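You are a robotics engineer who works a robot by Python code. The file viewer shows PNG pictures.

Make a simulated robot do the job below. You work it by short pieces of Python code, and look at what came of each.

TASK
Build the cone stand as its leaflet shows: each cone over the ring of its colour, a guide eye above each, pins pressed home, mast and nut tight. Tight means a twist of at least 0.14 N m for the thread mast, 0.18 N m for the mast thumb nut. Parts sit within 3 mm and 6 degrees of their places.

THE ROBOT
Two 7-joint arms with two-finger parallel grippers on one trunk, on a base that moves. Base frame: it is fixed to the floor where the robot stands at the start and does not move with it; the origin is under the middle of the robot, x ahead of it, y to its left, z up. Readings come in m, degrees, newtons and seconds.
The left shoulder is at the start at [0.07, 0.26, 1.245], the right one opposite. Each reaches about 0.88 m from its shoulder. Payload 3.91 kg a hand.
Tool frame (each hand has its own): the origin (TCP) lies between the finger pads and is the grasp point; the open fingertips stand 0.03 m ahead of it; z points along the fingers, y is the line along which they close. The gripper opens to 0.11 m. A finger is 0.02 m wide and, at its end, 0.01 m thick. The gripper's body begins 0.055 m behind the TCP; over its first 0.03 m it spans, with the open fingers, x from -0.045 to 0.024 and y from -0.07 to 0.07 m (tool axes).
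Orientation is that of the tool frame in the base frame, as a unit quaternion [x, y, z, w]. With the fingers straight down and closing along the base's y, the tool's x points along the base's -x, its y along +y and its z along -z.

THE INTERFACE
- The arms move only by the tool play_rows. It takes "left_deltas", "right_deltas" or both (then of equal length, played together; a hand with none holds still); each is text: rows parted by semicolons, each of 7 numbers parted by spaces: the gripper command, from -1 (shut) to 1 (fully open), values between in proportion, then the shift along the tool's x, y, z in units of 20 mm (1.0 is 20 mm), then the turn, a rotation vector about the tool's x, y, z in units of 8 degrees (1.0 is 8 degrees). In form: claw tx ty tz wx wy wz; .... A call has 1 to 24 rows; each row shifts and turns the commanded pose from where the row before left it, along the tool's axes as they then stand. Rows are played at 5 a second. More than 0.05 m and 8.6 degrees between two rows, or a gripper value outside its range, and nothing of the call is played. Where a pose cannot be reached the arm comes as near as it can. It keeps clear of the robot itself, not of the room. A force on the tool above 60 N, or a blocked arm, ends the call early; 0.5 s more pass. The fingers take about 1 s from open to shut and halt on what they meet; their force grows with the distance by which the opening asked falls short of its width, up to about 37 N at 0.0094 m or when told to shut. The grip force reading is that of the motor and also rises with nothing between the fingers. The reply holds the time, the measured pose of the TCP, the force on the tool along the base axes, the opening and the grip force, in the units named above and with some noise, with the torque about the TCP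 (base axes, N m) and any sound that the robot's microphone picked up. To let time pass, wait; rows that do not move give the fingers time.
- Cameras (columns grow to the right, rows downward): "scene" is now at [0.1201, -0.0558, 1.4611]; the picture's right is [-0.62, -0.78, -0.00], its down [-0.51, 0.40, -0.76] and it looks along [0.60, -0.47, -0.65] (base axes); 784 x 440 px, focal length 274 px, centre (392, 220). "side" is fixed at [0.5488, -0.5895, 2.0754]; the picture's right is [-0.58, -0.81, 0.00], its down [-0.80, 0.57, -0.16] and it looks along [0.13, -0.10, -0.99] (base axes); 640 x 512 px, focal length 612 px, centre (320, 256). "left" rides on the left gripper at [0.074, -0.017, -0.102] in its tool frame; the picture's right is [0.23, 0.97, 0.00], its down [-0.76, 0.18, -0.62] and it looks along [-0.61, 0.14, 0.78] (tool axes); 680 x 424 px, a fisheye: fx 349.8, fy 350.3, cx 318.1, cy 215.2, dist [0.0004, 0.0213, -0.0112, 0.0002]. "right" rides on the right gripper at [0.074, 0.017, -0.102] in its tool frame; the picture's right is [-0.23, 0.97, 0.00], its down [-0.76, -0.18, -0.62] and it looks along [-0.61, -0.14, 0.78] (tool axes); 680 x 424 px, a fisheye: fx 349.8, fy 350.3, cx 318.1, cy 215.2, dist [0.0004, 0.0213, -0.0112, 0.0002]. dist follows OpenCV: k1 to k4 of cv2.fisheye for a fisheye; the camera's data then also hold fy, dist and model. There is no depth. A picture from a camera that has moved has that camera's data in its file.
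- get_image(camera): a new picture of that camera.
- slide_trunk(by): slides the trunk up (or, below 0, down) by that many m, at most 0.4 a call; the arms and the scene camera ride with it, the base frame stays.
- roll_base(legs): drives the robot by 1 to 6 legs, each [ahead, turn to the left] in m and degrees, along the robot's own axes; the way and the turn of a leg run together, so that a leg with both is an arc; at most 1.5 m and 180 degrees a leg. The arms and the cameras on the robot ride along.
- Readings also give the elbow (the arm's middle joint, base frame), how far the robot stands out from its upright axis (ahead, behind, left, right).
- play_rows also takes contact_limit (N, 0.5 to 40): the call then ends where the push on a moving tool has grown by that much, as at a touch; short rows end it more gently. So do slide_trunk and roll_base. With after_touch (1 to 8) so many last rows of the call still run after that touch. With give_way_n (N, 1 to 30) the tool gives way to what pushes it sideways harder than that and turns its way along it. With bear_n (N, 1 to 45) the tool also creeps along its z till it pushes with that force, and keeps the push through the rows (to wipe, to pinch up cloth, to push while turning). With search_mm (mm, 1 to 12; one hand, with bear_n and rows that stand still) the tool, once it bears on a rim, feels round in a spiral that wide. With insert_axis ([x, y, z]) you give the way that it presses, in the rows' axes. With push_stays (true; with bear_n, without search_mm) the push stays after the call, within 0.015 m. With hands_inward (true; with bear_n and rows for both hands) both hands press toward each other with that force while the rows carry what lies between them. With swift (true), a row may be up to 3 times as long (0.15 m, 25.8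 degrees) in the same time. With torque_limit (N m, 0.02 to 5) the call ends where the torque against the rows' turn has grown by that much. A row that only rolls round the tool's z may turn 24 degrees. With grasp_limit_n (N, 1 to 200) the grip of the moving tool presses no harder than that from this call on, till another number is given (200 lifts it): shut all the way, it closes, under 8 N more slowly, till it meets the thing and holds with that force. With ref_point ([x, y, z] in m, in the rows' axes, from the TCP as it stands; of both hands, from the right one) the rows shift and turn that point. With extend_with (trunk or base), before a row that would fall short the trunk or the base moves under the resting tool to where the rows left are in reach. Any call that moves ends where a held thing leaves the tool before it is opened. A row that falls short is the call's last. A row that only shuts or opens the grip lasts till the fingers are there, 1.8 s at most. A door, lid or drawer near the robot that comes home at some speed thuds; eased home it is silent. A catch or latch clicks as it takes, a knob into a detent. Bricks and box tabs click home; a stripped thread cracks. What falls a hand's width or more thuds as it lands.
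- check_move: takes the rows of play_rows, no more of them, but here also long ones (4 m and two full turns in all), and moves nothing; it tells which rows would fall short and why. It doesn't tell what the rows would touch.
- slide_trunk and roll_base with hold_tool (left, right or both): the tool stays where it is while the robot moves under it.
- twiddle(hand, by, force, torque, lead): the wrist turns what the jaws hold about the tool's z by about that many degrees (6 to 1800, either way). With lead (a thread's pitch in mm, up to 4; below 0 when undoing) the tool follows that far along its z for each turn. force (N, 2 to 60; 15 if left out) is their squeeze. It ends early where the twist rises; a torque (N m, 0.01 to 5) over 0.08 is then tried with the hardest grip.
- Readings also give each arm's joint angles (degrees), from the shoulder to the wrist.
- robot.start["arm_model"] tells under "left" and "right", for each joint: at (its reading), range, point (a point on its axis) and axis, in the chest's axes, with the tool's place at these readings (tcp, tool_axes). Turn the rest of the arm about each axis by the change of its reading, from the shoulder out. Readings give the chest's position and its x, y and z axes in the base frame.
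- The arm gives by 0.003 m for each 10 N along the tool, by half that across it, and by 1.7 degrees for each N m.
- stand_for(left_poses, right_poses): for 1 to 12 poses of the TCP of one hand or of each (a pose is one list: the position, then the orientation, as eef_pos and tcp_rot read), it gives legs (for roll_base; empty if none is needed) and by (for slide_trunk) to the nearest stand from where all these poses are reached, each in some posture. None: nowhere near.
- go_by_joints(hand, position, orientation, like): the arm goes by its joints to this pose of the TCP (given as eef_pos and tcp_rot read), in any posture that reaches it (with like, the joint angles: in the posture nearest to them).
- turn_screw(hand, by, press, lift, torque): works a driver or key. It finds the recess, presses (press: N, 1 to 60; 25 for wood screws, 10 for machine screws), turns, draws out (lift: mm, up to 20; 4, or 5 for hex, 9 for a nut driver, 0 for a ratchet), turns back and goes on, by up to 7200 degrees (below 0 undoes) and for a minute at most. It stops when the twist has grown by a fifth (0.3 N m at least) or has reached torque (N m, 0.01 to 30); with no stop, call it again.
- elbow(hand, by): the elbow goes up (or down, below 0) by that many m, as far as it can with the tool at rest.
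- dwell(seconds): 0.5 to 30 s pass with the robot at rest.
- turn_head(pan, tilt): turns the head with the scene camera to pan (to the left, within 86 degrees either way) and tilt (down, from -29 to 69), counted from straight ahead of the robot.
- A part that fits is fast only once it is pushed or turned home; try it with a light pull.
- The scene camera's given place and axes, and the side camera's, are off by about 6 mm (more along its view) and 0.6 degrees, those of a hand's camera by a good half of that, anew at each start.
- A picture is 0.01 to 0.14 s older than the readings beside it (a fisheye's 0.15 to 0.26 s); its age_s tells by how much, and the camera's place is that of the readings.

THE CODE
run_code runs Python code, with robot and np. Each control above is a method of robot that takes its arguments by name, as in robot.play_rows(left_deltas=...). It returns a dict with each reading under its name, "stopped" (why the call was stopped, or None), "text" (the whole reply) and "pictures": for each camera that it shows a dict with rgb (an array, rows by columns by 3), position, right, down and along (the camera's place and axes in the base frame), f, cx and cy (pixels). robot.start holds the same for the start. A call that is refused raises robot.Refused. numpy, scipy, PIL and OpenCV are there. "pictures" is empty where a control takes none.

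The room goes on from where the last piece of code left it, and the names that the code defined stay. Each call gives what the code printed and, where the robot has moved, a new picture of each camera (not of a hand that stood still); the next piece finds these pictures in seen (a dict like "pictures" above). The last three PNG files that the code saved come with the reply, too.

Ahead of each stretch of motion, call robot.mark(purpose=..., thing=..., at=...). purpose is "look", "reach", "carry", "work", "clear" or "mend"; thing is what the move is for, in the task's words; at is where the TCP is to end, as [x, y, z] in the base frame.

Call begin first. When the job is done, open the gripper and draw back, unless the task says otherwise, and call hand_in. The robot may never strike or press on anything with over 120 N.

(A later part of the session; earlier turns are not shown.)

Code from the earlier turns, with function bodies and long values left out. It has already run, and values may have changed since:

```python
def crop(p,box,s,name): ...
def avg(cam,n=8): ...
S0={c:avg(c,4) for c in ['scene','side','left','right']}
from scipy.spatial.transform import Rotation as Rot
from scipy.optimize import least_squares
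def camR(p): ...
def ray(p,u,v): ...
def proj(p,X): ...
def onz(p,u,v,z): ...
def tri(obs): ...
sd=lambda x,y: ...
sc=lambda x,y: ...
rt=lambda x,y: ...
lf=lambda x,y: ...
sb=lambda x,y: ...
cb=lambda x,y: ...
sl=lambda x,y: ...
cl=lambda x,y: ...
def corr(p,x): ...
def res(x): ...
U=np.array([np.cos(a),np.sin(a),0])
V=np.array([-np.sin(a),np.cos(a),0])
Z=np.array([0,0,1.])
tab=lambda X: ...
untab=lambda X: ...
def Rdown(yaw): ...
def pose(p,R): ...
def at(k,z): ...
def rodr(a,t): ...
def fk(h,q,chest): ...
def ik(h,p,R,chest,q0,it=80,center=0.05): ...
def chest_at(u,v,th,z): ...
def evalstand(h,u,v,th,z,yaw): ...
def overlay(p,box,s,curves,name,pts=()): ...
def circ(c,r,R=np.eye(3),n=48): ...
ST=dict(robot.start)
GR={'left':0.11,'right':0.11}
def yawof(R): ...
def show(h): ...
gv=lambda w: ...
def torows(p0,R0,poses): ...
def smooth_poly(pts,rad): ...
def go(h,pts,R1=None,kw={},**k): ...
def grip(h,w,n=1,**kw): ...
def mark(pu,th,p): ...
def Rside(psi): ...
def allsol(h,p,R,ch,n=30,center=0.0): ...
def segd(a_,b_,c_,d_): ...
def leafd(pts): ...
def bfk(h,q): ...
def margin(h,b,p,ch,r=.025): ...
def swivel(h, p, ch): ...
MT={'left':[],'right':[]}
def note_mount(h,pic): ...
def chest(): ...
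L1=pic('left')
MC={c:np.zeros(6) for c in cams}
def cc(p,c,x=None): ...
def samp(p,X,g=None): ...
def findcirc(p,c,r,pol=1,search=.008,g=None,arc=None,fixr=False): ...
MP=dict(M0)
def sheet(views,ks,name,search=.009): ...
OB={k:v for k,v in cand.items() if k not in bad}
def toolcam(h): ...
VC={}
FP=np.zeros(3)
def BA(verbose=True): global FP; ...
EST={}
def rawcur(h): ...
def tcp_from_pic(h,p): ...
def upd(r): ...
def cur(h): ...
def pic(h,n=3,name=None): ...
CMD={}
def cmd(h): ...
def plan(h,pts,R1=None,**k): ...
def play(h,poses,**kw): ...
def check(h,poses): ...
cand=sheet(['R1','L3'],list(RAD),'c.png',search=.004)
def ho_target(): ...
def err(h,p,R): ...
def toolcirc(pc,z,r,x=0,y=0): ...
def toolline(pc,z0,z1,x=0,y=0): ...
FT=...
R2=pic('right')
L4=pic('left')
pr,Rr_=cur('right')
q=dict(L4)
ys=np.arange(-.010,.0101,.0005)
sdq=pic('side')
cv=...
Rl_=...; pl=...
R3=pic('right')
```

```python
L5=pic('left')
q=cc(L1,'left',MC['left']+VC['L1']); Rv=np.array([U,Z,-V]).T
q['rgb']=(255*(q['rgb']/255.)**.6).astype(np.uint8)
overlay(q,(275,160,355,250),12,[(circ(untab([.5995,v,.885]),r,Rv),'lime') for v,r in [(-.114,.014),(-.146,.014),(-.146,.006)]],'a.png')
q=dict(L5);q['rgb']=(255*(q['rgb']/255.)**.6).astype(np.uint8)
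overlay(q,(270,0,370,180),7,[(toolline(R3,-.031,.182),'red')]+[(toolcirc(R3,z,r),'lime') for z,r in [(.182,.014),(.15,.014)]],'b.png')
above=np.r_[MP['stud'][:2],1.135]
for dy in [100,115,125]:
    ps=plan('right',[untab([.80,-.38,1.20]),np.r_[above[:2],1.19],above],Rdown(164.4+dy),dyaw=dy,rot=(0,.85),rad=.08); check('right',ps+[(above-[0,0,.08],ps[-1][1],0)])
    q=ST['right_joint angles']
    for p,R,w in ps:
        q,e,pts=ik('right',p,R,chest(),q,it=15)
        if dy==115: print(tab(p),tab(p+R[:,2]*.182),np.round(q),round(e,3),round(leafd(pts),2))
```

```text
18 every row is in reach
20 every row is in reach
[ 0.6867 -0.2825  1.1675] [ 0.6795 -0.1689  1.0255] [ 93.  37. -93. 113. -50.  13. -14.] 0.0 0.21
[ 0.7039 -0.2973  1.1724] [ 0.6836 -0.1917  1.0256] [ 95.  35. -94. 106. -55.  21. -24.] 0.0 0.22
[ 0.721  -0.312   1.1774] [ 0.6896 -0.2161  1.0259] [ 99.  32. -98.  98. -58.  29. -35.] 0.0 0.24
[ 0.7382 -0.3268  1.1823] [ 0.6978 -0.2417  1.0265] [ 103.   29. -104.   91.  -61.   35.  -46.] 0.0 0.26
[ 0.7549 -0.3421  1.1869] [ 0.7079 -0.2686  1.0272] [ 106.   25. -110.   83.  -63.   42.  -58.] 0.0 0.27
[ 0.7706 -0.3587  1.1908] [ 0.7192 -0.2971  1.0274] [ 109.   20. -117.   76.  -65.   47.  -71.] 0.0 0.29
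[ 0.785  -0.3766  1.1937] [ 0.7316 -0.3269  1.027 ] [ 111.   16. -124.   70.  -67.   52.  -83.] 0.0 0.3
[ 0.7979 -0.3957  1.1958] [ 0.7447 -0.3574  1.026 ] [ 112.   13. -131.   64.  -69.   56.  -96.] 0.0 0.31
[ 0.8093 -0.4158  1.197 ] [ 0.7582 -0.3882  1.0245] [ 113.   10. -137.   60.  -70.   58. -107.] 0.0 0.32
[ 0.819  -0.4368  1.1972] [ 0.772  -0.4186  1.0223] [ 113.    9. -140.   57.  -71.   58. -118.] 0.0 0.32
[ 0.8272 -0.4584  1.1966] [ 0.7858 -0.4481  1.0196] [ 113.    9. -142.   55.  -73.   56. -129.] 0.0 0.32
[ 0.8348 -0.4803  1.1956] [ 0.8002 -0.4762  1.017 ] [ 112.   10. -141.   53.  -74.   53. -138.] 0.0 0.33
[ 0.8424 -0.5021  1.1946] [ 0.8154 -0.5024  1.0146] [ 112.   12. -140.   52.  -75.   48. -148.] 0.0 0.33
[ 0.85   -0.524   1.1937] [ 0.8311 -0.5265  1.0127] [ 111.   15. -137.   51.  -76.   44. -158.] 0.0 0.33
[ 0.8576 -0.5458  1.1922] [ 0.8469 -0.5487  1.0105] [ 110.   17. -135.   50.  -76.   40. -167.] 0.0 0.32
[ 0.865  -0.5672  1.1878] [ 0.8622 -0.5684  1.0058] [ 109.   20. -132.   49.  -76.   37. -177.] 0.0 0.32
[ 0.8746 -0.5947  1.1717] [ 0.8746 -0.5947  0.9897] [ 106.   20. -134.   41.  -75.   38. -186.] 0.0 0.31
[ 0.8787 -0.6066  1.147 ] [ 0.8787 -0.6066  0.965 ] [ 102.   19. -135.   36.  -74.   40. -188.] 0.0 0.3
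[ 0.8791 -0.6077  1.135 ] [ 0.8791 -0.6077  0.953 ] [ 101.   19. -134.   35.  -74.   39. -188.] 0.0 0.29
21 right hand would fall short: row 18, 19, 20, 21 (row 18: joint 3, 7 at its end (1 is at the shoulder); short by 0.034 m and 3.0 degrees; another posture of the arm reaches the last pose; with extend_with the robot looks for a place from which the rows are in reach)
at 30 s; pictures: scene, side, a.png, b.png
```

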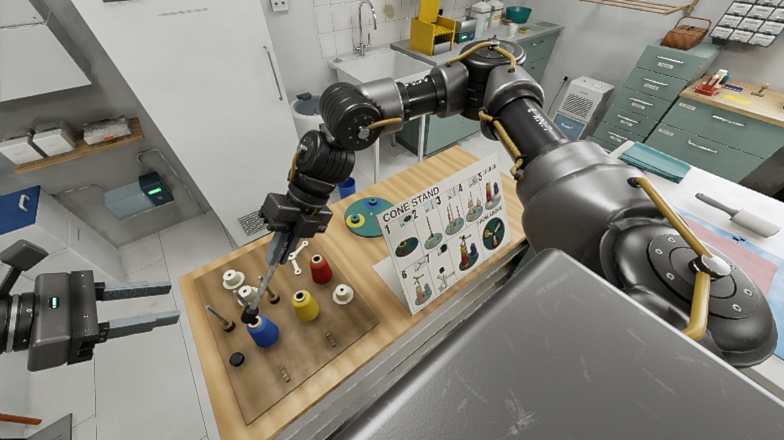

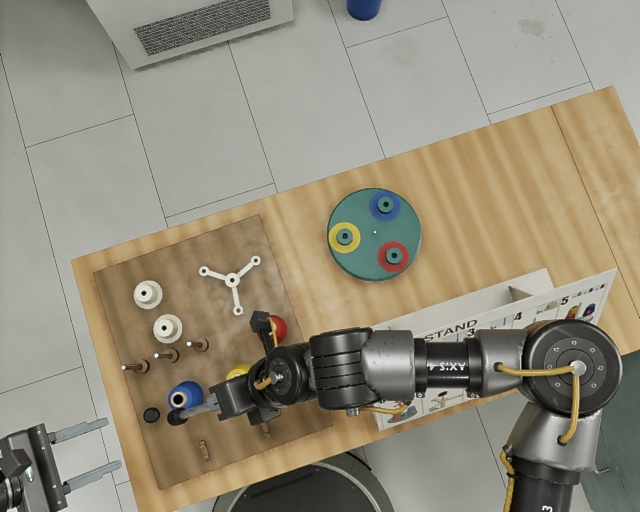

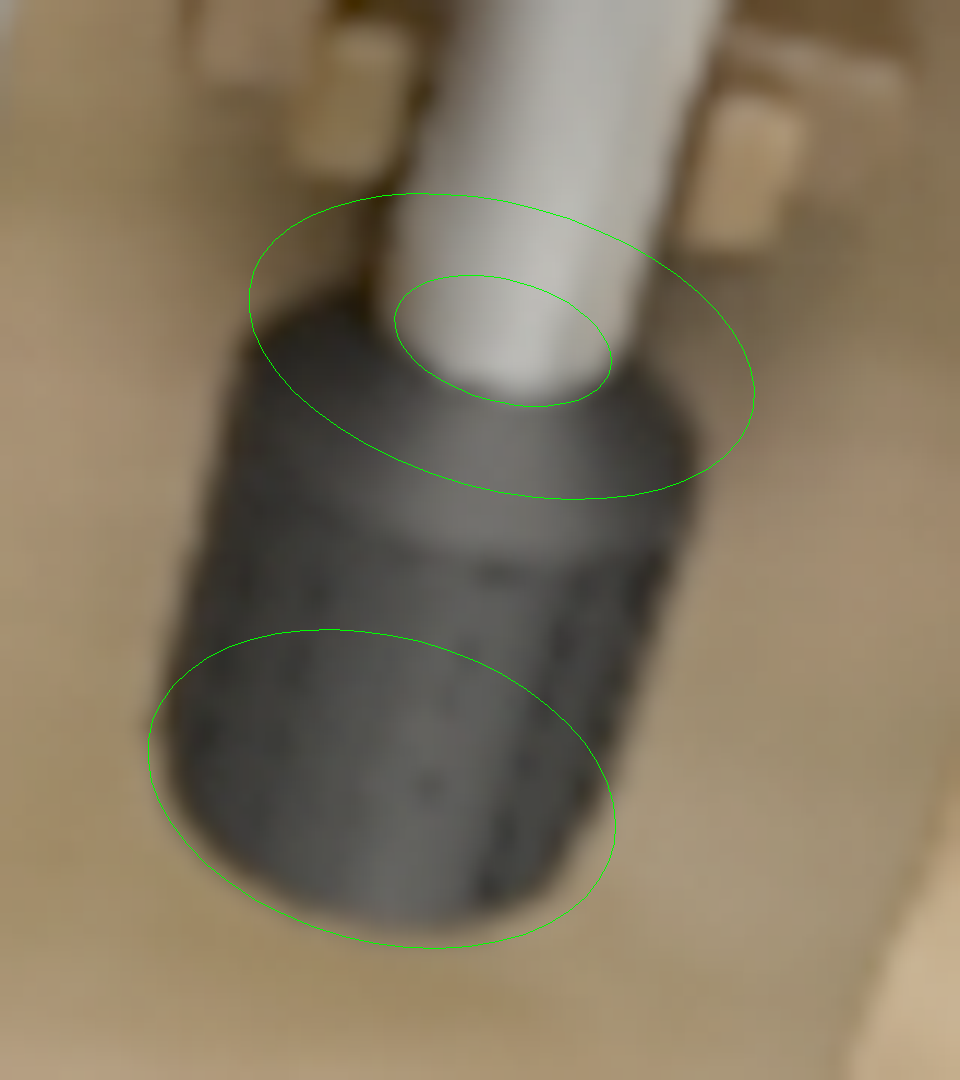

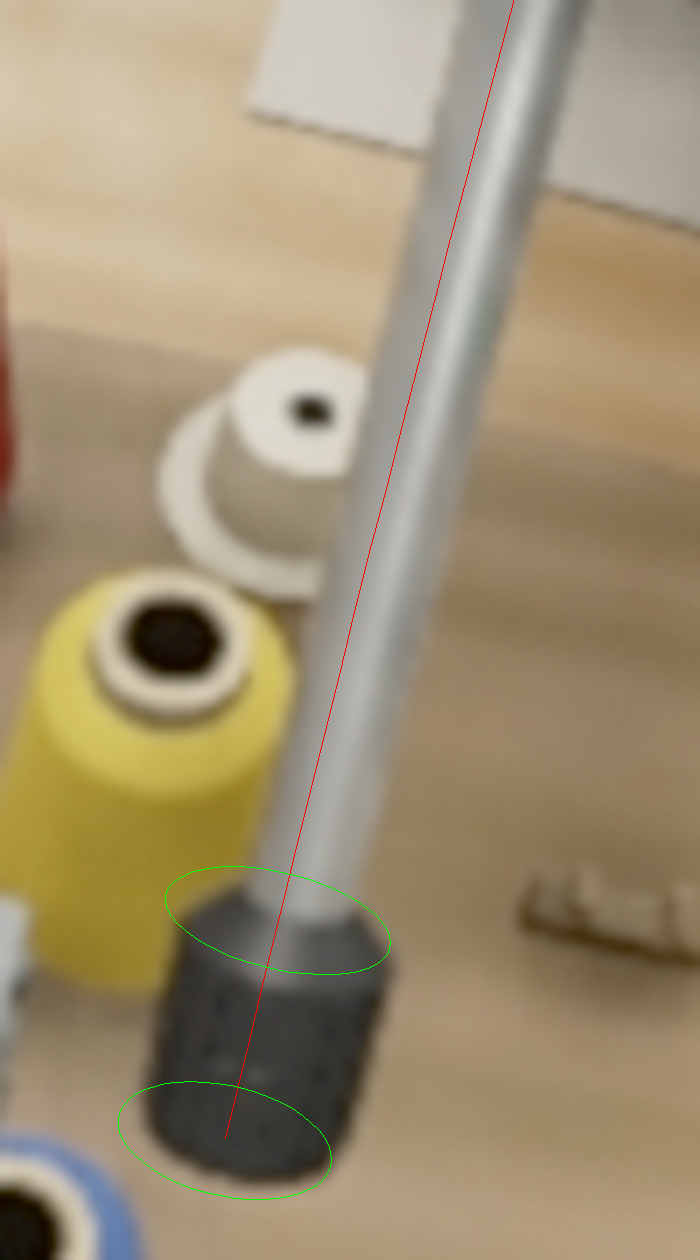

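```python
dy=98
ps=plan('right',[untab([.80,-.38,1.20]),np.r_[above[:2],1.19],above],Rdown(164.4+dy),dyaw=dy,rot=(0,.85),rad=.08)
mark('carry','thread mast',np.r_[above[:2],1.065])
r=play('right',ps); show('right'); print(err('right',*cmd('right'))); print([l for l in r['text'].split('\n') if 'allow' in l or 'trunk' in l])
R4=pic('right',name='R4')
overlay(R4,(200,0,440,200),6,[(circ(MP[k],.005),'red') for k in ['sy','sb','sr']]+[(toolcirc(R4,z,r),'lime') for z,r in [(.178,.0135),(.154,.0135)]],'a.png',[(MP['stud'],'red')])
```

```text
right t 34.4 stop None p [ 0.6806 -0.8248  1.1362] yaw -97.8 z [ 0.0015 -0.0049 -1.    ] F [0.5, 0.1, -1.2] T [0.01, -0.01, 0.01] open 0.012 37.0 
  q [106.1, 20.5, -145.1, 47.1, -60.3, 43.3, -157.6] elb [ 0.6245 -0.5777  1.4482]
(array([-1.59, -0.7 , -1.2 ]), array([-0.12, -0.27,  0.23]))
["right joints allow a turn about the tool's z of: [350.0, -10.0]", 'trunk travel left (down, up): [-0.88, 0.06]']
at 34 s; pictures: scene, right, side, a.png
```

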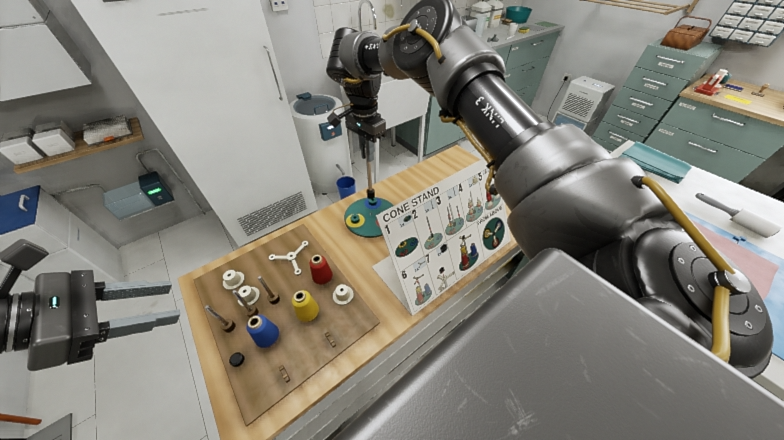

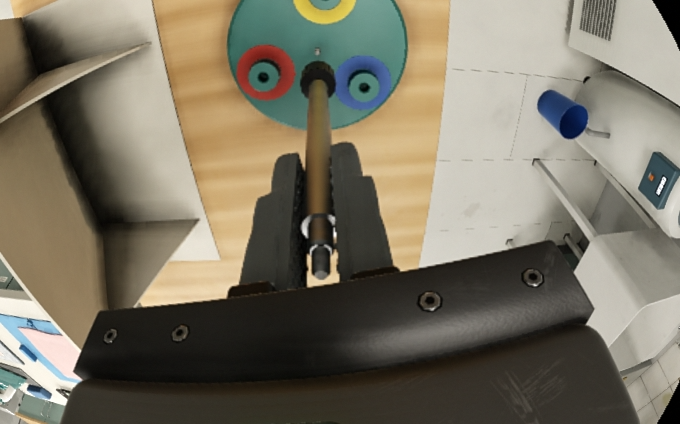

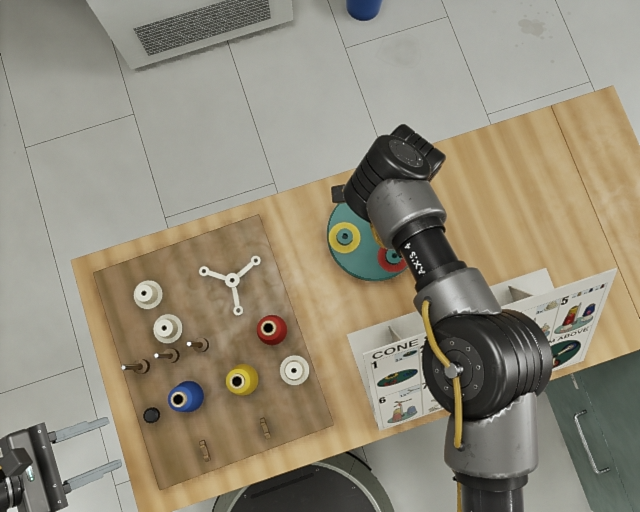

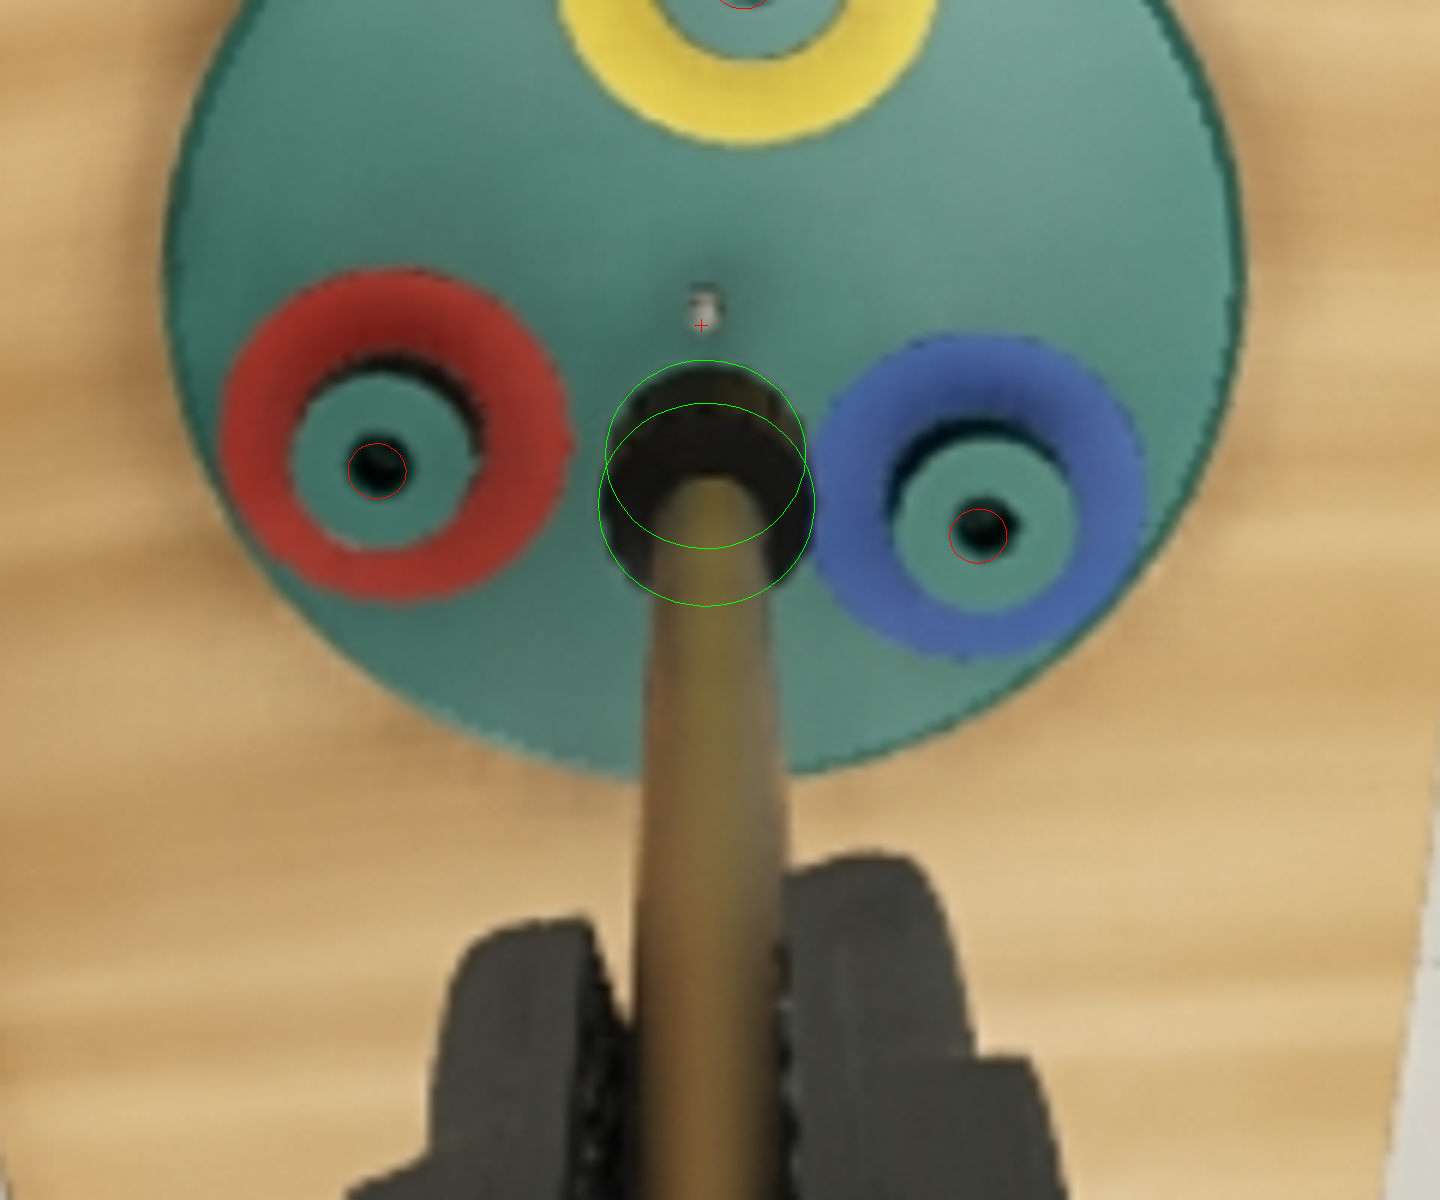

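```python
def colmap(p,k):
    f=p['rgb'].astype(float); r,g,b=f[...,0],f[...,1],f[...,2]
    return {'sr':r-g,'sb':b-g,'sy':(r+g)/2-b}[k]
zs=MP['sb'][2]
for k in ['sr','sb','sy']:
    c=MP[k]
    if k!='sy':
        X,r_,s_=findcirc(R4,c,.0055,search=.003); print(k,'hole',tab(X),r_,s_)
        X,r_,s_=findcirc(R4,c,.016,pol=-1,search=.003,g=R4['rgb'][...,1].astype(float)); print(k,'boss',tab(X),r_,s_)
    X,r_,s_=findcirc(R4,c-[0,0,.014],.031,pol=-1,search=.003,g=colmap(R4,k),arc=(190,330) if k=='sy' else None); print(k,'ring',tab(X),r_,s_,'map',tab(c))
X,r_,s_=findcirc(R4,MP['stud'],.002,pol=-1,search=.003); print('stud',tab(X),r_,s_)
def intool(pc,h='right'):
    q=cc(toolcam(h),h); q['rgb']=pc['rgb']; return q
q=intool(R4); gm=q['rgb'].astype(float).max(2)
print(findcirc(q,[0,0,.178],.0133,search=.003,g=gm,arc=(-60,85)))
print(findcirc(q,[0,0,.178],.0133,search=.003,g=gm,arc=(-60,85),fixr=True))
def findcirc2(p,c,r,arcs,g,pol=1,free=False):
    c=np.array(c,float); px=np.linalg.norm(c-p['position'])/p['f']
    t=np.radians(np.concatenate([np.linspace(*a_,20) for a_ in arcs])); E=np.c_[np.cos(t),np.sin(t),0*t]
    ds=np.linspace(-3,3,61)*px; P_=[]
    for e in E:
        v=samp(p,c+np.outer(r+ds,e),g); dv=np.maximum(pol*np.gradient(v),0)**2
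        if dv.sum()>0: P_.append((c+e*(r+(dv@ds)/dv.sum()))[:2])
    P_=np.array(P_); o=least_squares(lambda x:(np.linalg.norm(P_-x[:2],axis=1)-(x[2] if free else r))/px,np.r_[c[:2],r],loss='soft_l1',f_scale=.3,x_scale=.001)
    return np.r_[o.x[:2],c[2]],o.x[2],np.std(o.fun)
print(findcirc2(q,[0,0,.155],.0133,[(105,155),(232,280)],gm,free=True),findcirc2(q,[0,0,.178],.0133,[(-70,95)],gm,free=True),findcirc2(q,[0,0,.178],.0135,[(-70,95)],gm))
```

```text
sr hole [ 0.8224 -0.6253  0.8872] 0.005570082554301734 7.535532415644802
sr boss [ 0.8226 -0.6251  0.8872] 0.01586674483912171 6.955489144332691
sr ring [ 0.8229 -0.6246  0.8732] 0.03127271820332897 8.792142613991004 map [ 0.8217 -0.6264  0.8872]
sb hole [ 0.9247 -0.647   0.8872] 0.005446075875252289 8.081468099270294
sb boss [ 0.9248 -0.6469  0.8872] 0.015810897434889858 6.638330524117758
sb ring [ 0.9251 -0.6465  0.8732] 0.031244062066905935 6.046753798587303 map [ 0.9233 -0.6487  0.8872]
sy ring [ 0.8926 -0.547   0.8732] 0.03168205473458304 8.897671719594886 map [ 0.8915 -0.5495  0.8872]
stud [ 0.8802 -0.6065  0.8843] 0.0018025789119639774 6.898613921912147
(array([-0.0008,  0.0002,  0.178 ]), np.float64(0.013429762563843145), np.float64(7.6017790157893845))
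(array([-0.0007,  0.0002,  0.178 ]), 0.0133, np.float64(7.5989569003692665))
(array([-0.0013,  0.    ,  0.155 ]), np.float64(0.01325371750143897), np.float64(0.2215443120686066)) (array([-0.0007,  0.0002,  0.178 ]), np.float64(0.013374466314953684), np.float64(0.22449443666978058)) (array([-0.0009,  0.0002,  0.178 ]), np.float64(0.0135), np.float64(0.22862127036688346))
at 34 s; pictures: none, as the robot has not moved
```

```python
stud=untab([.8802,-.6065,.8843]); foot=np.array([-.001,.0001,.180])
SK={'sr':untab([.8226,-.6251,.8872]),'sb':untab([.9248,-.6469,.8872]),'sy':untab([.8925,-.5475,.8872])}
Rc=cmd('right')[1]; tp=stud-Rc@foot+[0,0,.0065]
go('right',[tp],step=.02); show('right'); print(err('right',*cmd('right')))
def base_off(pc,ks=('sr','sb')):
    d=[]
    for k in ks:
        X,r_,s_=findcirc(pc,SK[k],.0159,pol=-1,search=.004,g=pc['rgb'][...,1].astype(float)); d.append(X-SK[k]); print(k,tab(X-SK[k])*1000,round(r_,4),round(s_,1))
    return np.mean(d,0)
R5=pic('right',name='R5'); d=base_off(R5); p,R=R5['tcp']; print('foot - stud',tab(p+R@foot-stud-d)*1000)
```

```text
right t 35.8 stop None p [ 0.6817 -0.8217  1.0712] yaw -97.7 z [-0.0012 -0.0068 -1.    ] F [0.0, -0.4, 0.3] T [0.01, 0.02, -0.03] open 0.012 36.7 
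  q [99.3, 20.3, -143.6, 45.2, -55.5, 39.8, -155.2] elb [ 0.633  -0.5744  1.4055]
(array([-0.47, -1.14, -0.36]), array([ 0.02, -0.4 ,  0.11]))
sr [-1.9329 -0.7715  0.    ] 0.0158 7.1
sb [-2.3144 -0.3571  0.    ] 0.0157 6.8
foot - stud [ 1.1802 -1.3107  6.8759]
at 36 s; pictures: scene, right, side
```

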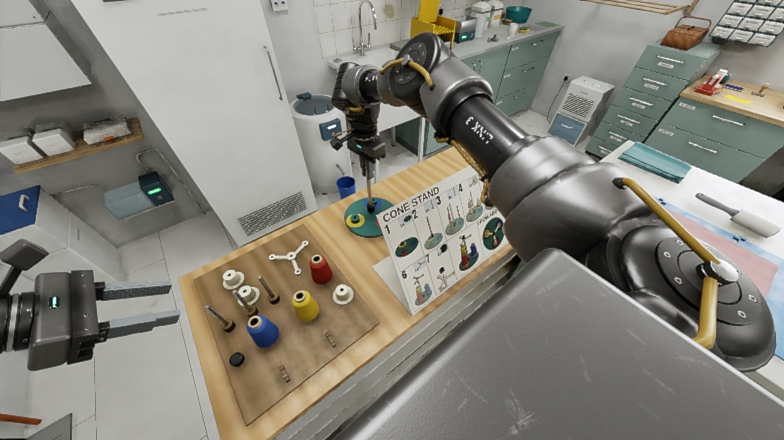

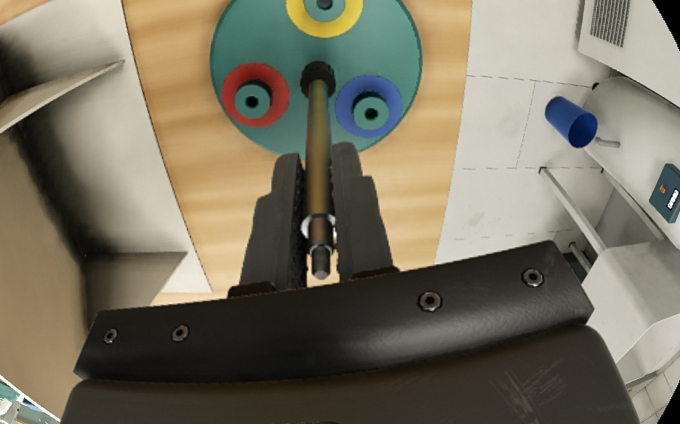

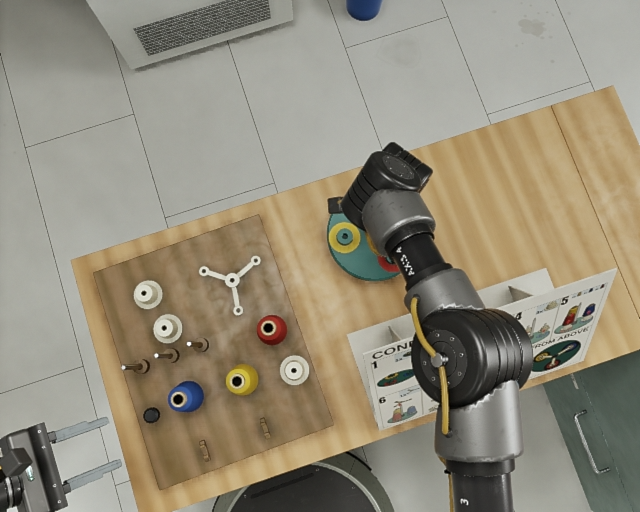

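```python
def basefit(pc,ks=('sr','sb','sy'),verbose=True):
    out={}
    for k in ks:
        g=colmap(pc,k); c=SK[k]-[0,0,.014]
        X,r_,s_=findcirc(pc,c,.031,pol=-1,search=.005,g=g,fixr=True)
        t=np.arange(0,360,6); uv=proj(pc,X+.035*np.c_[np.cos(np.radians(t)),np.sin(np.radians(t)),0*t])
        ins=samp(pc,X+.028*np.c_[np.cos(np.radians(t)),np.sin(np.radians(t)),0*t],g); outs=samp(pc,X+.034*np.c_[np.cos(np.radians(t)),np.sin(np.radians(t)),0*t],pc['rgb'][...,1].astype(float)-pc['rgb'][...,0])
        ok=(uv[:,1]>1)&(ins>25)&(outs>12)
        if ok.sum()<12: continue
        X,r_,e=findcirc2(pc,X,.0311,[(a_-2,a_+2) for a_ in t[ok]],g,pol=-1,free=ok.sum()>45); out[k]=X
        if verbose: print(k,ok.sum(),tab(X),round(r_,4),round(e,2))
    return out
R5b=pic('right'); print(np.abs(R5b['rgb'].astype(int)-R5['rgb']).mean(),robot.get_image(camera='right')['pictures']['right']['age_s'])
for pc in [R4,R5,R5b]:
    o=basefit(pc); c=np.mean(list(o.values()),0); print('centre',tab(c),[round(np.linalg.norm(x-c),4) for x in o.values()],'tool',pc['tcp'][1].T@(c-pc['tcp'][0]))
print(tcp_from_pic('right',robot.get_image(camera='right')['pictures']['right']),rawcur('right'))
```

```text
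6.600188448020718 0.231
sr 54 [ 0.823  -0.6246  0.8732] 0.0313 0.16
sb 48 [ 0.9248 -0.6464  0.8732] 0.0313 0.19
sy 26 [ 0.8926 -0.5478  0.8732] 0.0311 0.14
centre [ 0.8801 -0.6063  0.8732] [np.float64(0.06), np.float64(0.0601), np.float64(0.0597)] tool [0.0041 0.0013 0.263 ]
sr 54 [ 0.821  -0.6254  0.8732] 0.0312 0.13
sb 54 [ 0.9224 -0.6468  0.8732] 0.0312 0.15
sy 30 [ 0.8902 -0.5485  0.8732] 0.0311 0.11
centre [ 0.8779 -0.6069  0.8732] [np.float64(0.0598), np.float64(0.0598), np.float64(0.0597)] tool [ 0.0008 -0.001   0.198 ]
sr 54 [ 0.821  -0.6254  0.8732] 0.0312 0.13
sb 54 [ 0.9224 -0.6468  0.8732] 0.0312 0.15
sy 30 [ 0.8902 -0.5485  0.8732] 0.0311 0.11
centre [ 0.8779 -0.6069  0.8732] [np.float64(0.0598), np.float64(0.0598), np.float64(0.0597)] tool [ 0.0008 -0.0011  0.198 ]
(array([ 0.6817, -0.8217,  1.0712]), array([[ 0.1342,  0.991 , -0.0012],
       [ 0.9909, -0.1342, -0.0068],
       [-0.0069, -0.0003, -1.    ]])) (array([ 0.6832, -0.8219,  1.0736]), array([[ 0.1368,  0.9906,  0.0011],
       [ 0.9906, -0.1368, -0.0043],
       [-0.0041,  0.0017, -1.    ]]))
at 36 s; pictures: none, as the robot has not moved
```

```python
upd(robot.dwell(seconds=.5)); show('right'); print(rawcur('right')[0],err('right',*cmd('right')))
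R6=pic('right',name='R6')
o=basefit(R6); c=np.mean(list(o.values()),0); print('centre',tab(c),[round(np.linalg.norm(x-c),4) for x in o.values()],'tool',R6['tcp'][1].T@(c-R6['tcp'][0]))
```

```text
right t 36.3 stop None p [ 0.6816 -0.8216  1.0713] yaw -97.7 z [-0.0015 -0.006  -1.    ] F [0.2, -0.3, -0.9] T [-0.01, -0.01, -0.02] open 0.012 36.8 
  q [99.3, 20.3, -143.6, 45.2, -55.5, 39.8, -155.2] elb [ 0.633  -0.5744  1.4055]
[ 0.6831 -0.8219  1.0737] (array([-0.41, -1.29, -0.51]), array([ 0.04, -0.35,  0.12]))
sr 55 [ 0.8215 -0.6251  0.8732] 0.0312 0.14
sb 54 [ 0.9229 -0.6463  0.8732] 0.0312 0.23
sy 30 [ 0.8906 -0.5481  0.8732] 0.0311 0.16
centre [ 0.8784 -0.6065  0.8732] [np.float64(0.0598), np.float64(0.0598), np.float64(0.0597)] tool [ 0.0009 -0.0003  0.1981]
at 36 s; pictures: scene, side
```

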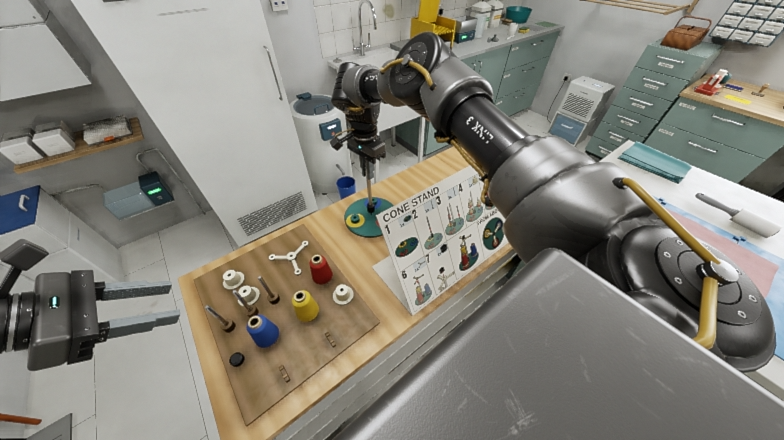

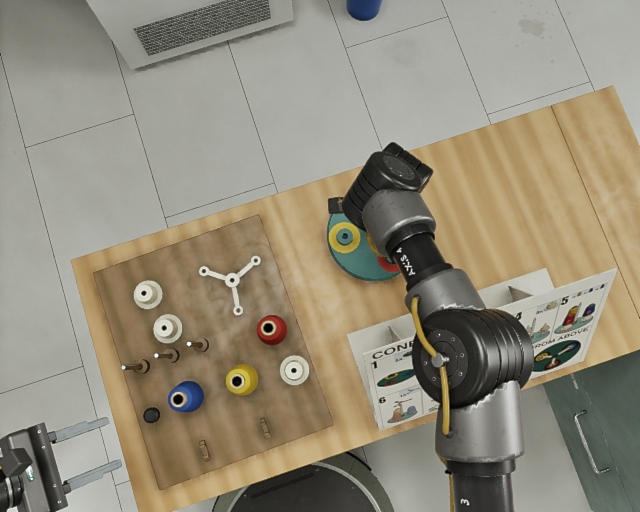

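```python
def cur(h):
    if h not in EST:
        pc=robot.get_image(camera=h)['pictures'][h]; p1,R1=tcp_from_pic(h,pc); p0,R0=rawcur(h)
        if np.linalg.norm(p1-p0)<.0045:
            if not MT[h] or np.linalg.norm(R0.T@(pc['position']-p0)-MT[h][-1][0])>2.5e-4: note_mount(h,pc)
            EST[h]=((p0+p1)/2,Rot.from_matrix([R0,R1]).mean().as_matrix())
        else: EST[h]=(p1,R1)
    return EST[h][0].copy(),EST[h][1].copy()
def extra(r): print([l for l in r['text'].split('\n') if not l.startswith(('left_','right_eef','right_tcp','right_wrist','right_torque','right_open','right_grip','right_joint','right_elbow','time_s','robot x','stands','chest','head','trunk'))])
p,R=cmd('right'); R2_=R@Rot.from_rotvec([0,np.radians(.25),0]).as_matrix(); p2=p+R@[.0008,-.0004,0]
mark('carry','thread mast',p2-[0,0,.009])
poses=[(p2-[0,0,dz],R2_,0) for dz in [.001,.002,.003]+list(np.arange(.004,.0161,.001))]
r=play('right',poses,contact_limit=4); show('right'); extra(r)
R7=pic('right')
o=basefit(R7); c=np.mean(list(o.values()),0); print('centre',tab(c),[round(np.linalg.norm(x-c),4) for x in o.values()],'tool',R7['tcp'][1].T@(c-R7['tcp'][0]))
def footfit(pc):
    q=intool(pc); gm=q['rgb'].astype(float).max(2); X=findcirc(q,[0,0,.178],.0134,search=.005,g=gm,arc=(-60,85),fixr=True)[0]; return findcirc2(q,X,.0135,[(-70,95)],gm)
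print(footfit(R7))
```

```text
right t 40.0 stop None p [ 0.6819 -0.8216  1.0574] yaw -97.8 z [ 0.001 -0.002 -1.   ] F [1.8, -1.9, -1.1] T [0.03, -0.01, 0.02] open 0.012 37.1 
  q [97.5, 20.2, -143.5, 44.3, -54.2, 39.4, -154.8] elb [ 0.6324 -0.5749  1.3918]
["right joints allow a turn about the tool's z of: [350.0, -20.0]"]
sr 54 [ 0.8223 -0.6252  0.8732] 0.0314 0.14
sb 55 [ 0.9245 -0.647   0.8732] 0.0315 0.17
sy 32 [ 0.8922 -0.5482  0.8732] 0.0311 0.23
centre [ 0.8797 -0.6068  0.8732] [np.float64(0.0602), np.float64(0.0602), np.float64(0.0599)] tool [-0.0005  0.0002  0.1842]
(array([-0.0003,  0.0003,  0.178 ]), np.float64(0.0135), np.float64(0.2102527931204838))
at 40 s; pictures: scene, right, side
```

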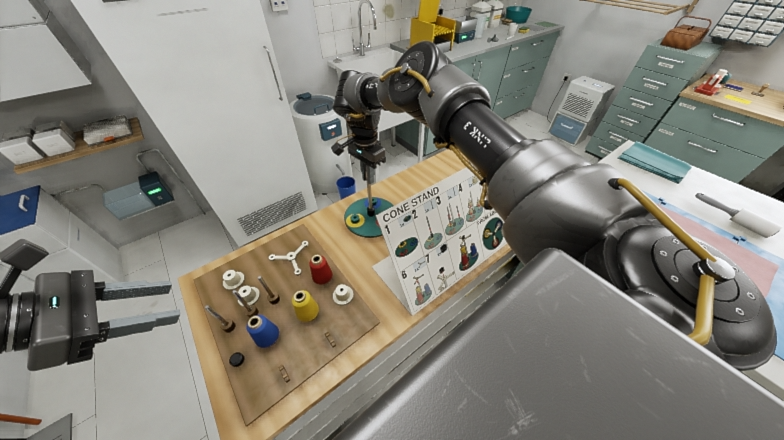

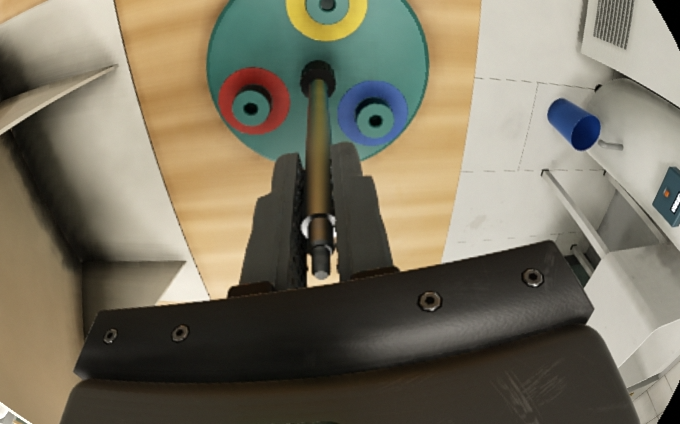

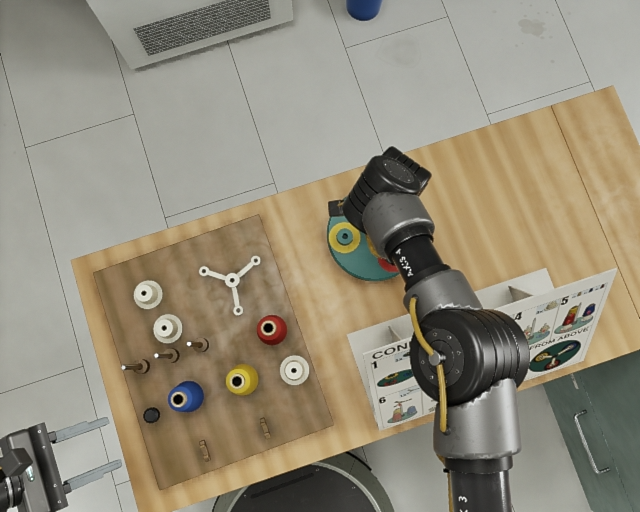

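```python
p,R=cmd('right')
r=play('right',[(p-[0,0,dz],R,0) for dz in np.arange(.001,.0081,.001)],contact_limit=4); show('right'); extra(r)
def report():
    pc=pic('right'); o=basefit(pc,verbose=False); c=np.mean(list(o.values()),0)
    print('centre',tab(c),[round(np.linalg.norm(x-c),4) for x in o.values()],'ang',[round(np.degrees(np.arctan2(*tab(x-c)[1::-1])),1) for x in o.values()],'tool',pc['tcp'][1].T@(c-pc['tcp'][0]),'foot',footfit(pc)[0]); return pc
R8=report()
crop(pic('scene'),(335,150,405,245),10,'a.png')
```

```text
right t 41.4 stop stopped in row 4 (right hand): the force on the tool changed by as much as was asked; the commanded pose now lies on the row's line, as far along as the tool got p [ 0.682  -0.8217  1.0575] yaw -97.8 z [ 0.0001 -0.0024 -1.    ] F [0.2, -0.2, 0.4] T [-0.04, 0.0, 0.0] open 0.012 37.6 
  q [97.4, 20.2, -143.6, 44.1, -54.2, 39.6, -154.8] elb [ 0.6332 -0.5735  1.3914]
["right joints allow a turn about the tool's z of: [350.0, -20.0]", "stopped in row 4 (right hand): the force on the tool changed by as much as was asked; the commanded pose now lies on the row's line, as far along as the tool got"]
centre [ 0.8797 -0.6071  0.8732] [np.float64(0.0602), np.float64(0.0602), np.float64(0.0599)] ang [np.float64(-162.2), np.float64(-41.9), np.float64(78.0)] tool [-0.0006  0.0003  0.1843] foot [-0.0004  0.0004  0.178 ]
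at 41 s; pictures: scene, side, a.png
```

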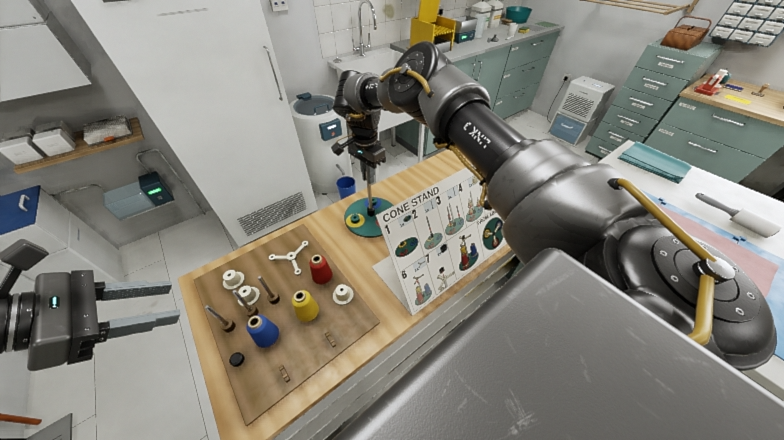

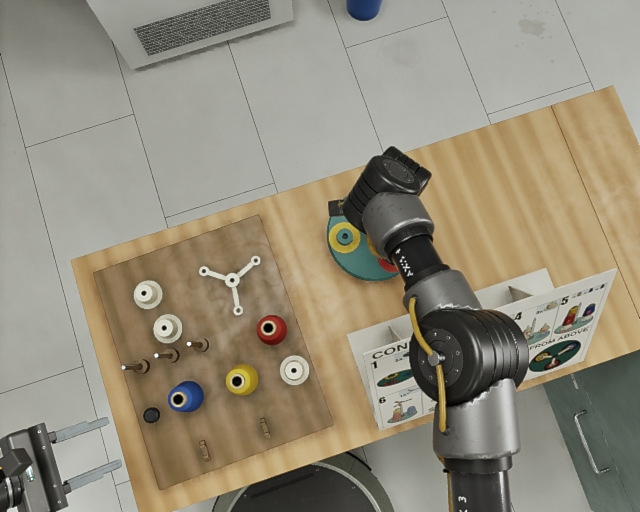

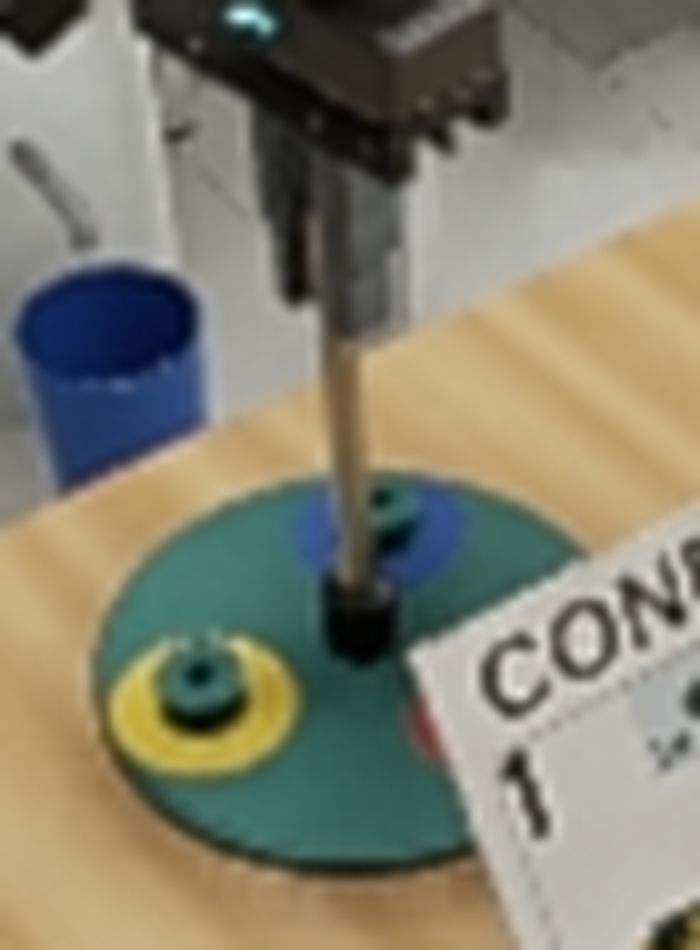

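```python
def rollrows(h,deg,step,**kw):
    p,R=cmd(h); n=int(np.ceil(abs(deg)/step))
    return play(h,[(p,R@Rot.from_euler('z',deg*(i+1)/n,degrees=True).as_matrix(),GR[h]) for i in range(n)],**kw)
mark('work','thread mast',cur('right')[0])
r=rollrows('right',315,15,bear_n=6,torque_limit=.1); show('right'); extra(r)
R9=report()
```

```text
right t 46.0 stop None p [ 0.681  -0.8209  1.0558] yaw -52.5 z [-0.0005 -0.0022 -1.    ] F [0.6, -3.2, 6.3] T [0.01, 0.1, 0.06] open 0.012 37.6 
  q [86.9, 12.3, -129.2, 11.6, -76.7, 37.9, 131.1] elb [ 0.6453 -0.5203  1.3303]
["right joints allow a turn about the tool's z of: [40.0, -330.0]"]
centre [ 0.8785 -0.6057  0.8732] [np.float64(0.06), np.float64(0.0598), np.float64(0.0601)] ang [np.float64(-168.7), np.float64(-48.8), np.float64(71.1)] tool [-0.0001  0.0006  0.1826] foot [-0.0004  0.0005  0.178 ]
at 46 s; pictures: scene, right, side
```

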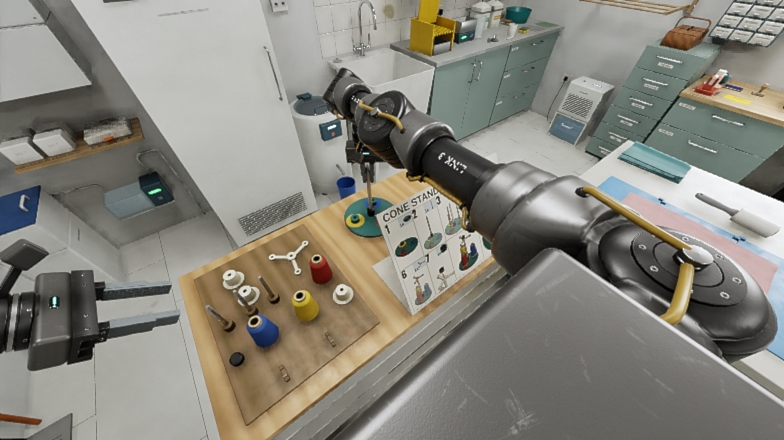

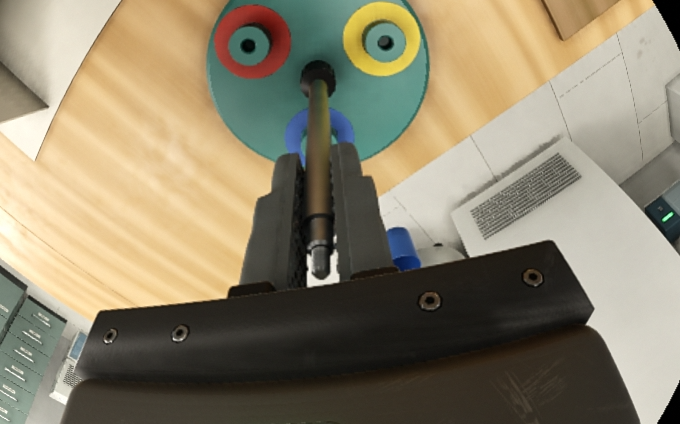

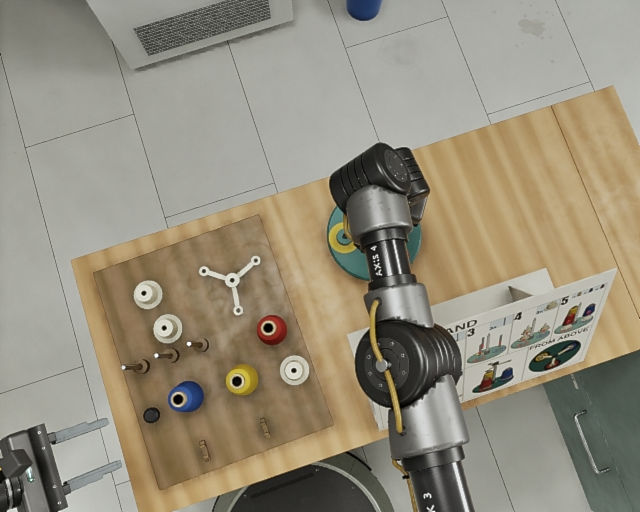

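```python
def set_base(pc):
    global stud
    o=basefit(pc,verbose=False); ks=list(o); A=np.array([(SK[k]-stud)[:2] for k in ks]); B=np.array([o[k][:2] for k in ks])
    a0,b0=A.mean(0),B.mean(0); Hh=(A-a0).T@(B-b0); th=np.arctan2(Hh[0,1]-Hh[1,0],Hh[0,0]+Hh[1,1]); Q=np.array([[np.cos(th),-np.sin(th)],[np.sin(th),np.cos(th)]])
    c=b0-Q@a0
    for k in SK: SK[k]=np.r_[c+Q@(SK[k]-stud)[:2],SK[k][2]]
    stud=np.r_[c,stud[2]]; sc_=np.sqrt(((B-b0)**2).sum()/((A-a0)**2).sum())
    print('base',ks,tab(stud),'sy angle %.1f'%np.degrees(np.arctan2(*tab(SK['sy']-stud)[1::-1])),'scale %.4f'%sc_,'tool',pc['tcp'][1].T@(stud-pc['tcp'][0]))
def put_base(c,ang):
    global stud
    stud=untab([c[0],c[1],.8843])
    for k,da in [('sy',0),('sb',-120),('sr',120)]:
        t=np.radians(ang+da); SK[k]=untab([c[0]+.06*np.cos(t),c[1]+.06*np.sin(t),.8872])
put_base((.8785,-.6057),71.2); set_base(R9)
def stroke(back,fwd,wopen,push,tl,step=14):
    grip('right',wopen); CMD.pop('right',None) if False else None
    rollrows('right',-back,23.5)
    grip('right',0.0); show('right')
    r=rollrows('right',fwd,step,bear_n=push,torque_limit=tl); show('right'); extra(r); return r
r=stroke(250,240,.024,16,.1)
R10=pic('right'); set_base(R10); print(footfit(R10))
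```

```text
base ['sr', 'sb', 'sy'] [ 0.8785 -0.6057  0.8843] sy angle 71.2 scale 0.9997 tool [-0.0002  0.0005  0.1715]
right t 50.7 stop None p [ 0.6818 -0.8222  1.053 ] yaw -162.9 z [ 0.0015  0.0002 -1.    ] F [1.5, -2.6, -0.1] T [-0.05, 0.0, -0.03] open 0.0122 37.0 
  q [93.5, 20.0, -133.2, 36.4, -64.5, 34.8, -100.3] elb [ 0.6364 -0.5685  1.3708]
right t 54.9 stop None p [ 0.6809 -0.8212  1.0522] yaw -42.4 z [ 0.0006 -0.0028 -1.    ] F [3.1, -6.1, 16.1] T [0.16, 0.19, 0.04] open 0.0122 36.7 
  q [86.4, 12.1, -130.1, 11.3, -75.9, 38.8, 121.5] elb [ 0.6443 -0.5184  1.3244]
["right joints allow a turn about the tool's z of: [50.0, -320.0]"]
base ['sr', 'sb', 'sy'] [ 0.8786 -0.6058  0.8843] sy angle 75.9 scale 1.0012 tool [-0.0001  0.0006  0.1679]
(array([-0.001 ,  0.0004,  0.178 ]), np.float64(0.0135), np.float64(0.2646606567012863))
at 55 s; pictures: scene, right, side
```

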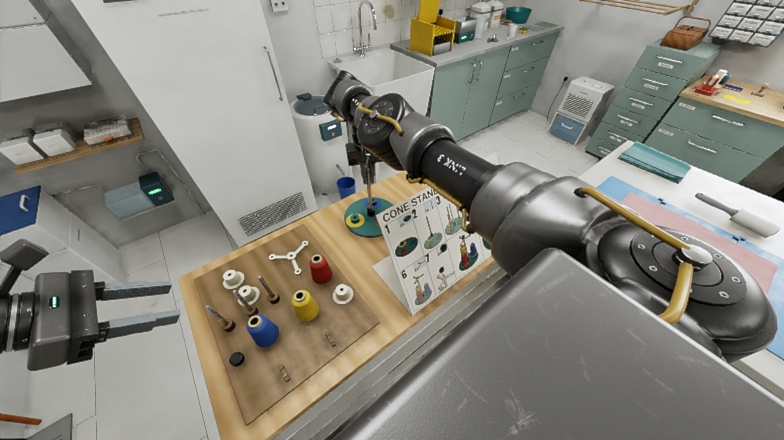

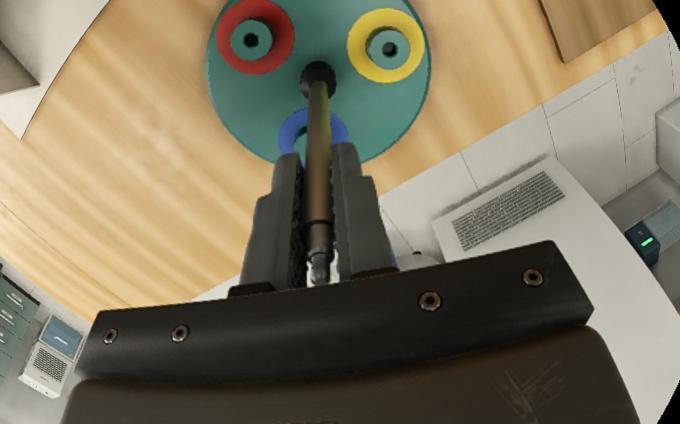

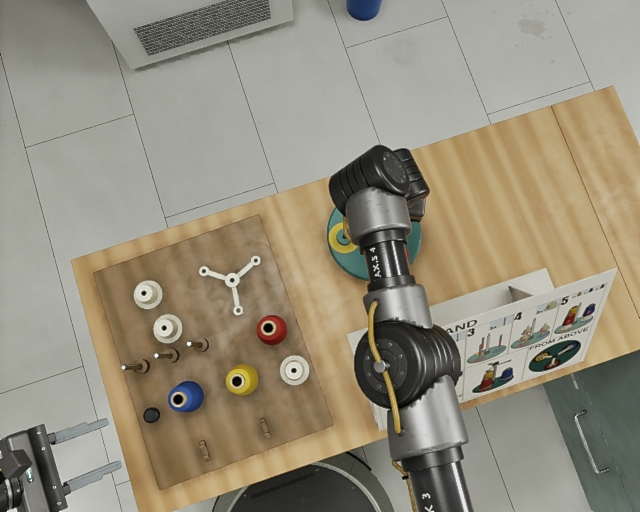

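```python
def side_check(pc):
    k='sy'; g=colmap(pc,k); X,r_,s_=findcirc(pc,SK[k]-[0,0,.014],.031,pol=-1,search=.012,g=g,fixr=True); print('side: yellow ring',tab(X),round(s_,1))
side_check(cc(S0['side'],'side')); side_check(pic('side'))
p,R=cmd('right')
play('right',[(p-R[:,2]*.005,R,0),(p-R[:,2]*.005,R,.024),(p-R[:,2]*.007,R,.024),(p-R[:,2]*.007,R,.024)]); show('right')
R11=pic('right'); set_base(R11); print(footfit(R11))
overlay(R11,(220,20,420,300),4,[(toolline(R11,-.031,.182),'red')],'a.png')
```

```text
side: yellow ring [ 0.8911 -0.549   0.8732] 8.3
side: yellow ring [ 0.8908 -0.5483  0.8732] 5.9
right t 56.1 stop None p [ 0.6814 -0.8213  1.0501] yaw -42.4 z [ 0.0011 -0.0028 -1.    ] F [0.2, -0.3, -0.9] T [0.02, 0.02, -0.01] open 0.0243 0.0 
  q [86.8, 13.3, -125.3, 13.3, -76.8, 33.8, 121.0] elb [ 0.6468 -0.5256  1.3285]
base ['sr', 'sb', 'sy'] [ 0.879  -0.607   0.8843] sy angle 77.9 scale 1.0053 tool [-0.0004 -0.0006  0.1658]
(array([-0.0018, -0.0009,  0.178 ]), np.float64(0.0135), np.float64(0.2780424446390721))
at 56 s; pictures: scene, right, side, a.png
```

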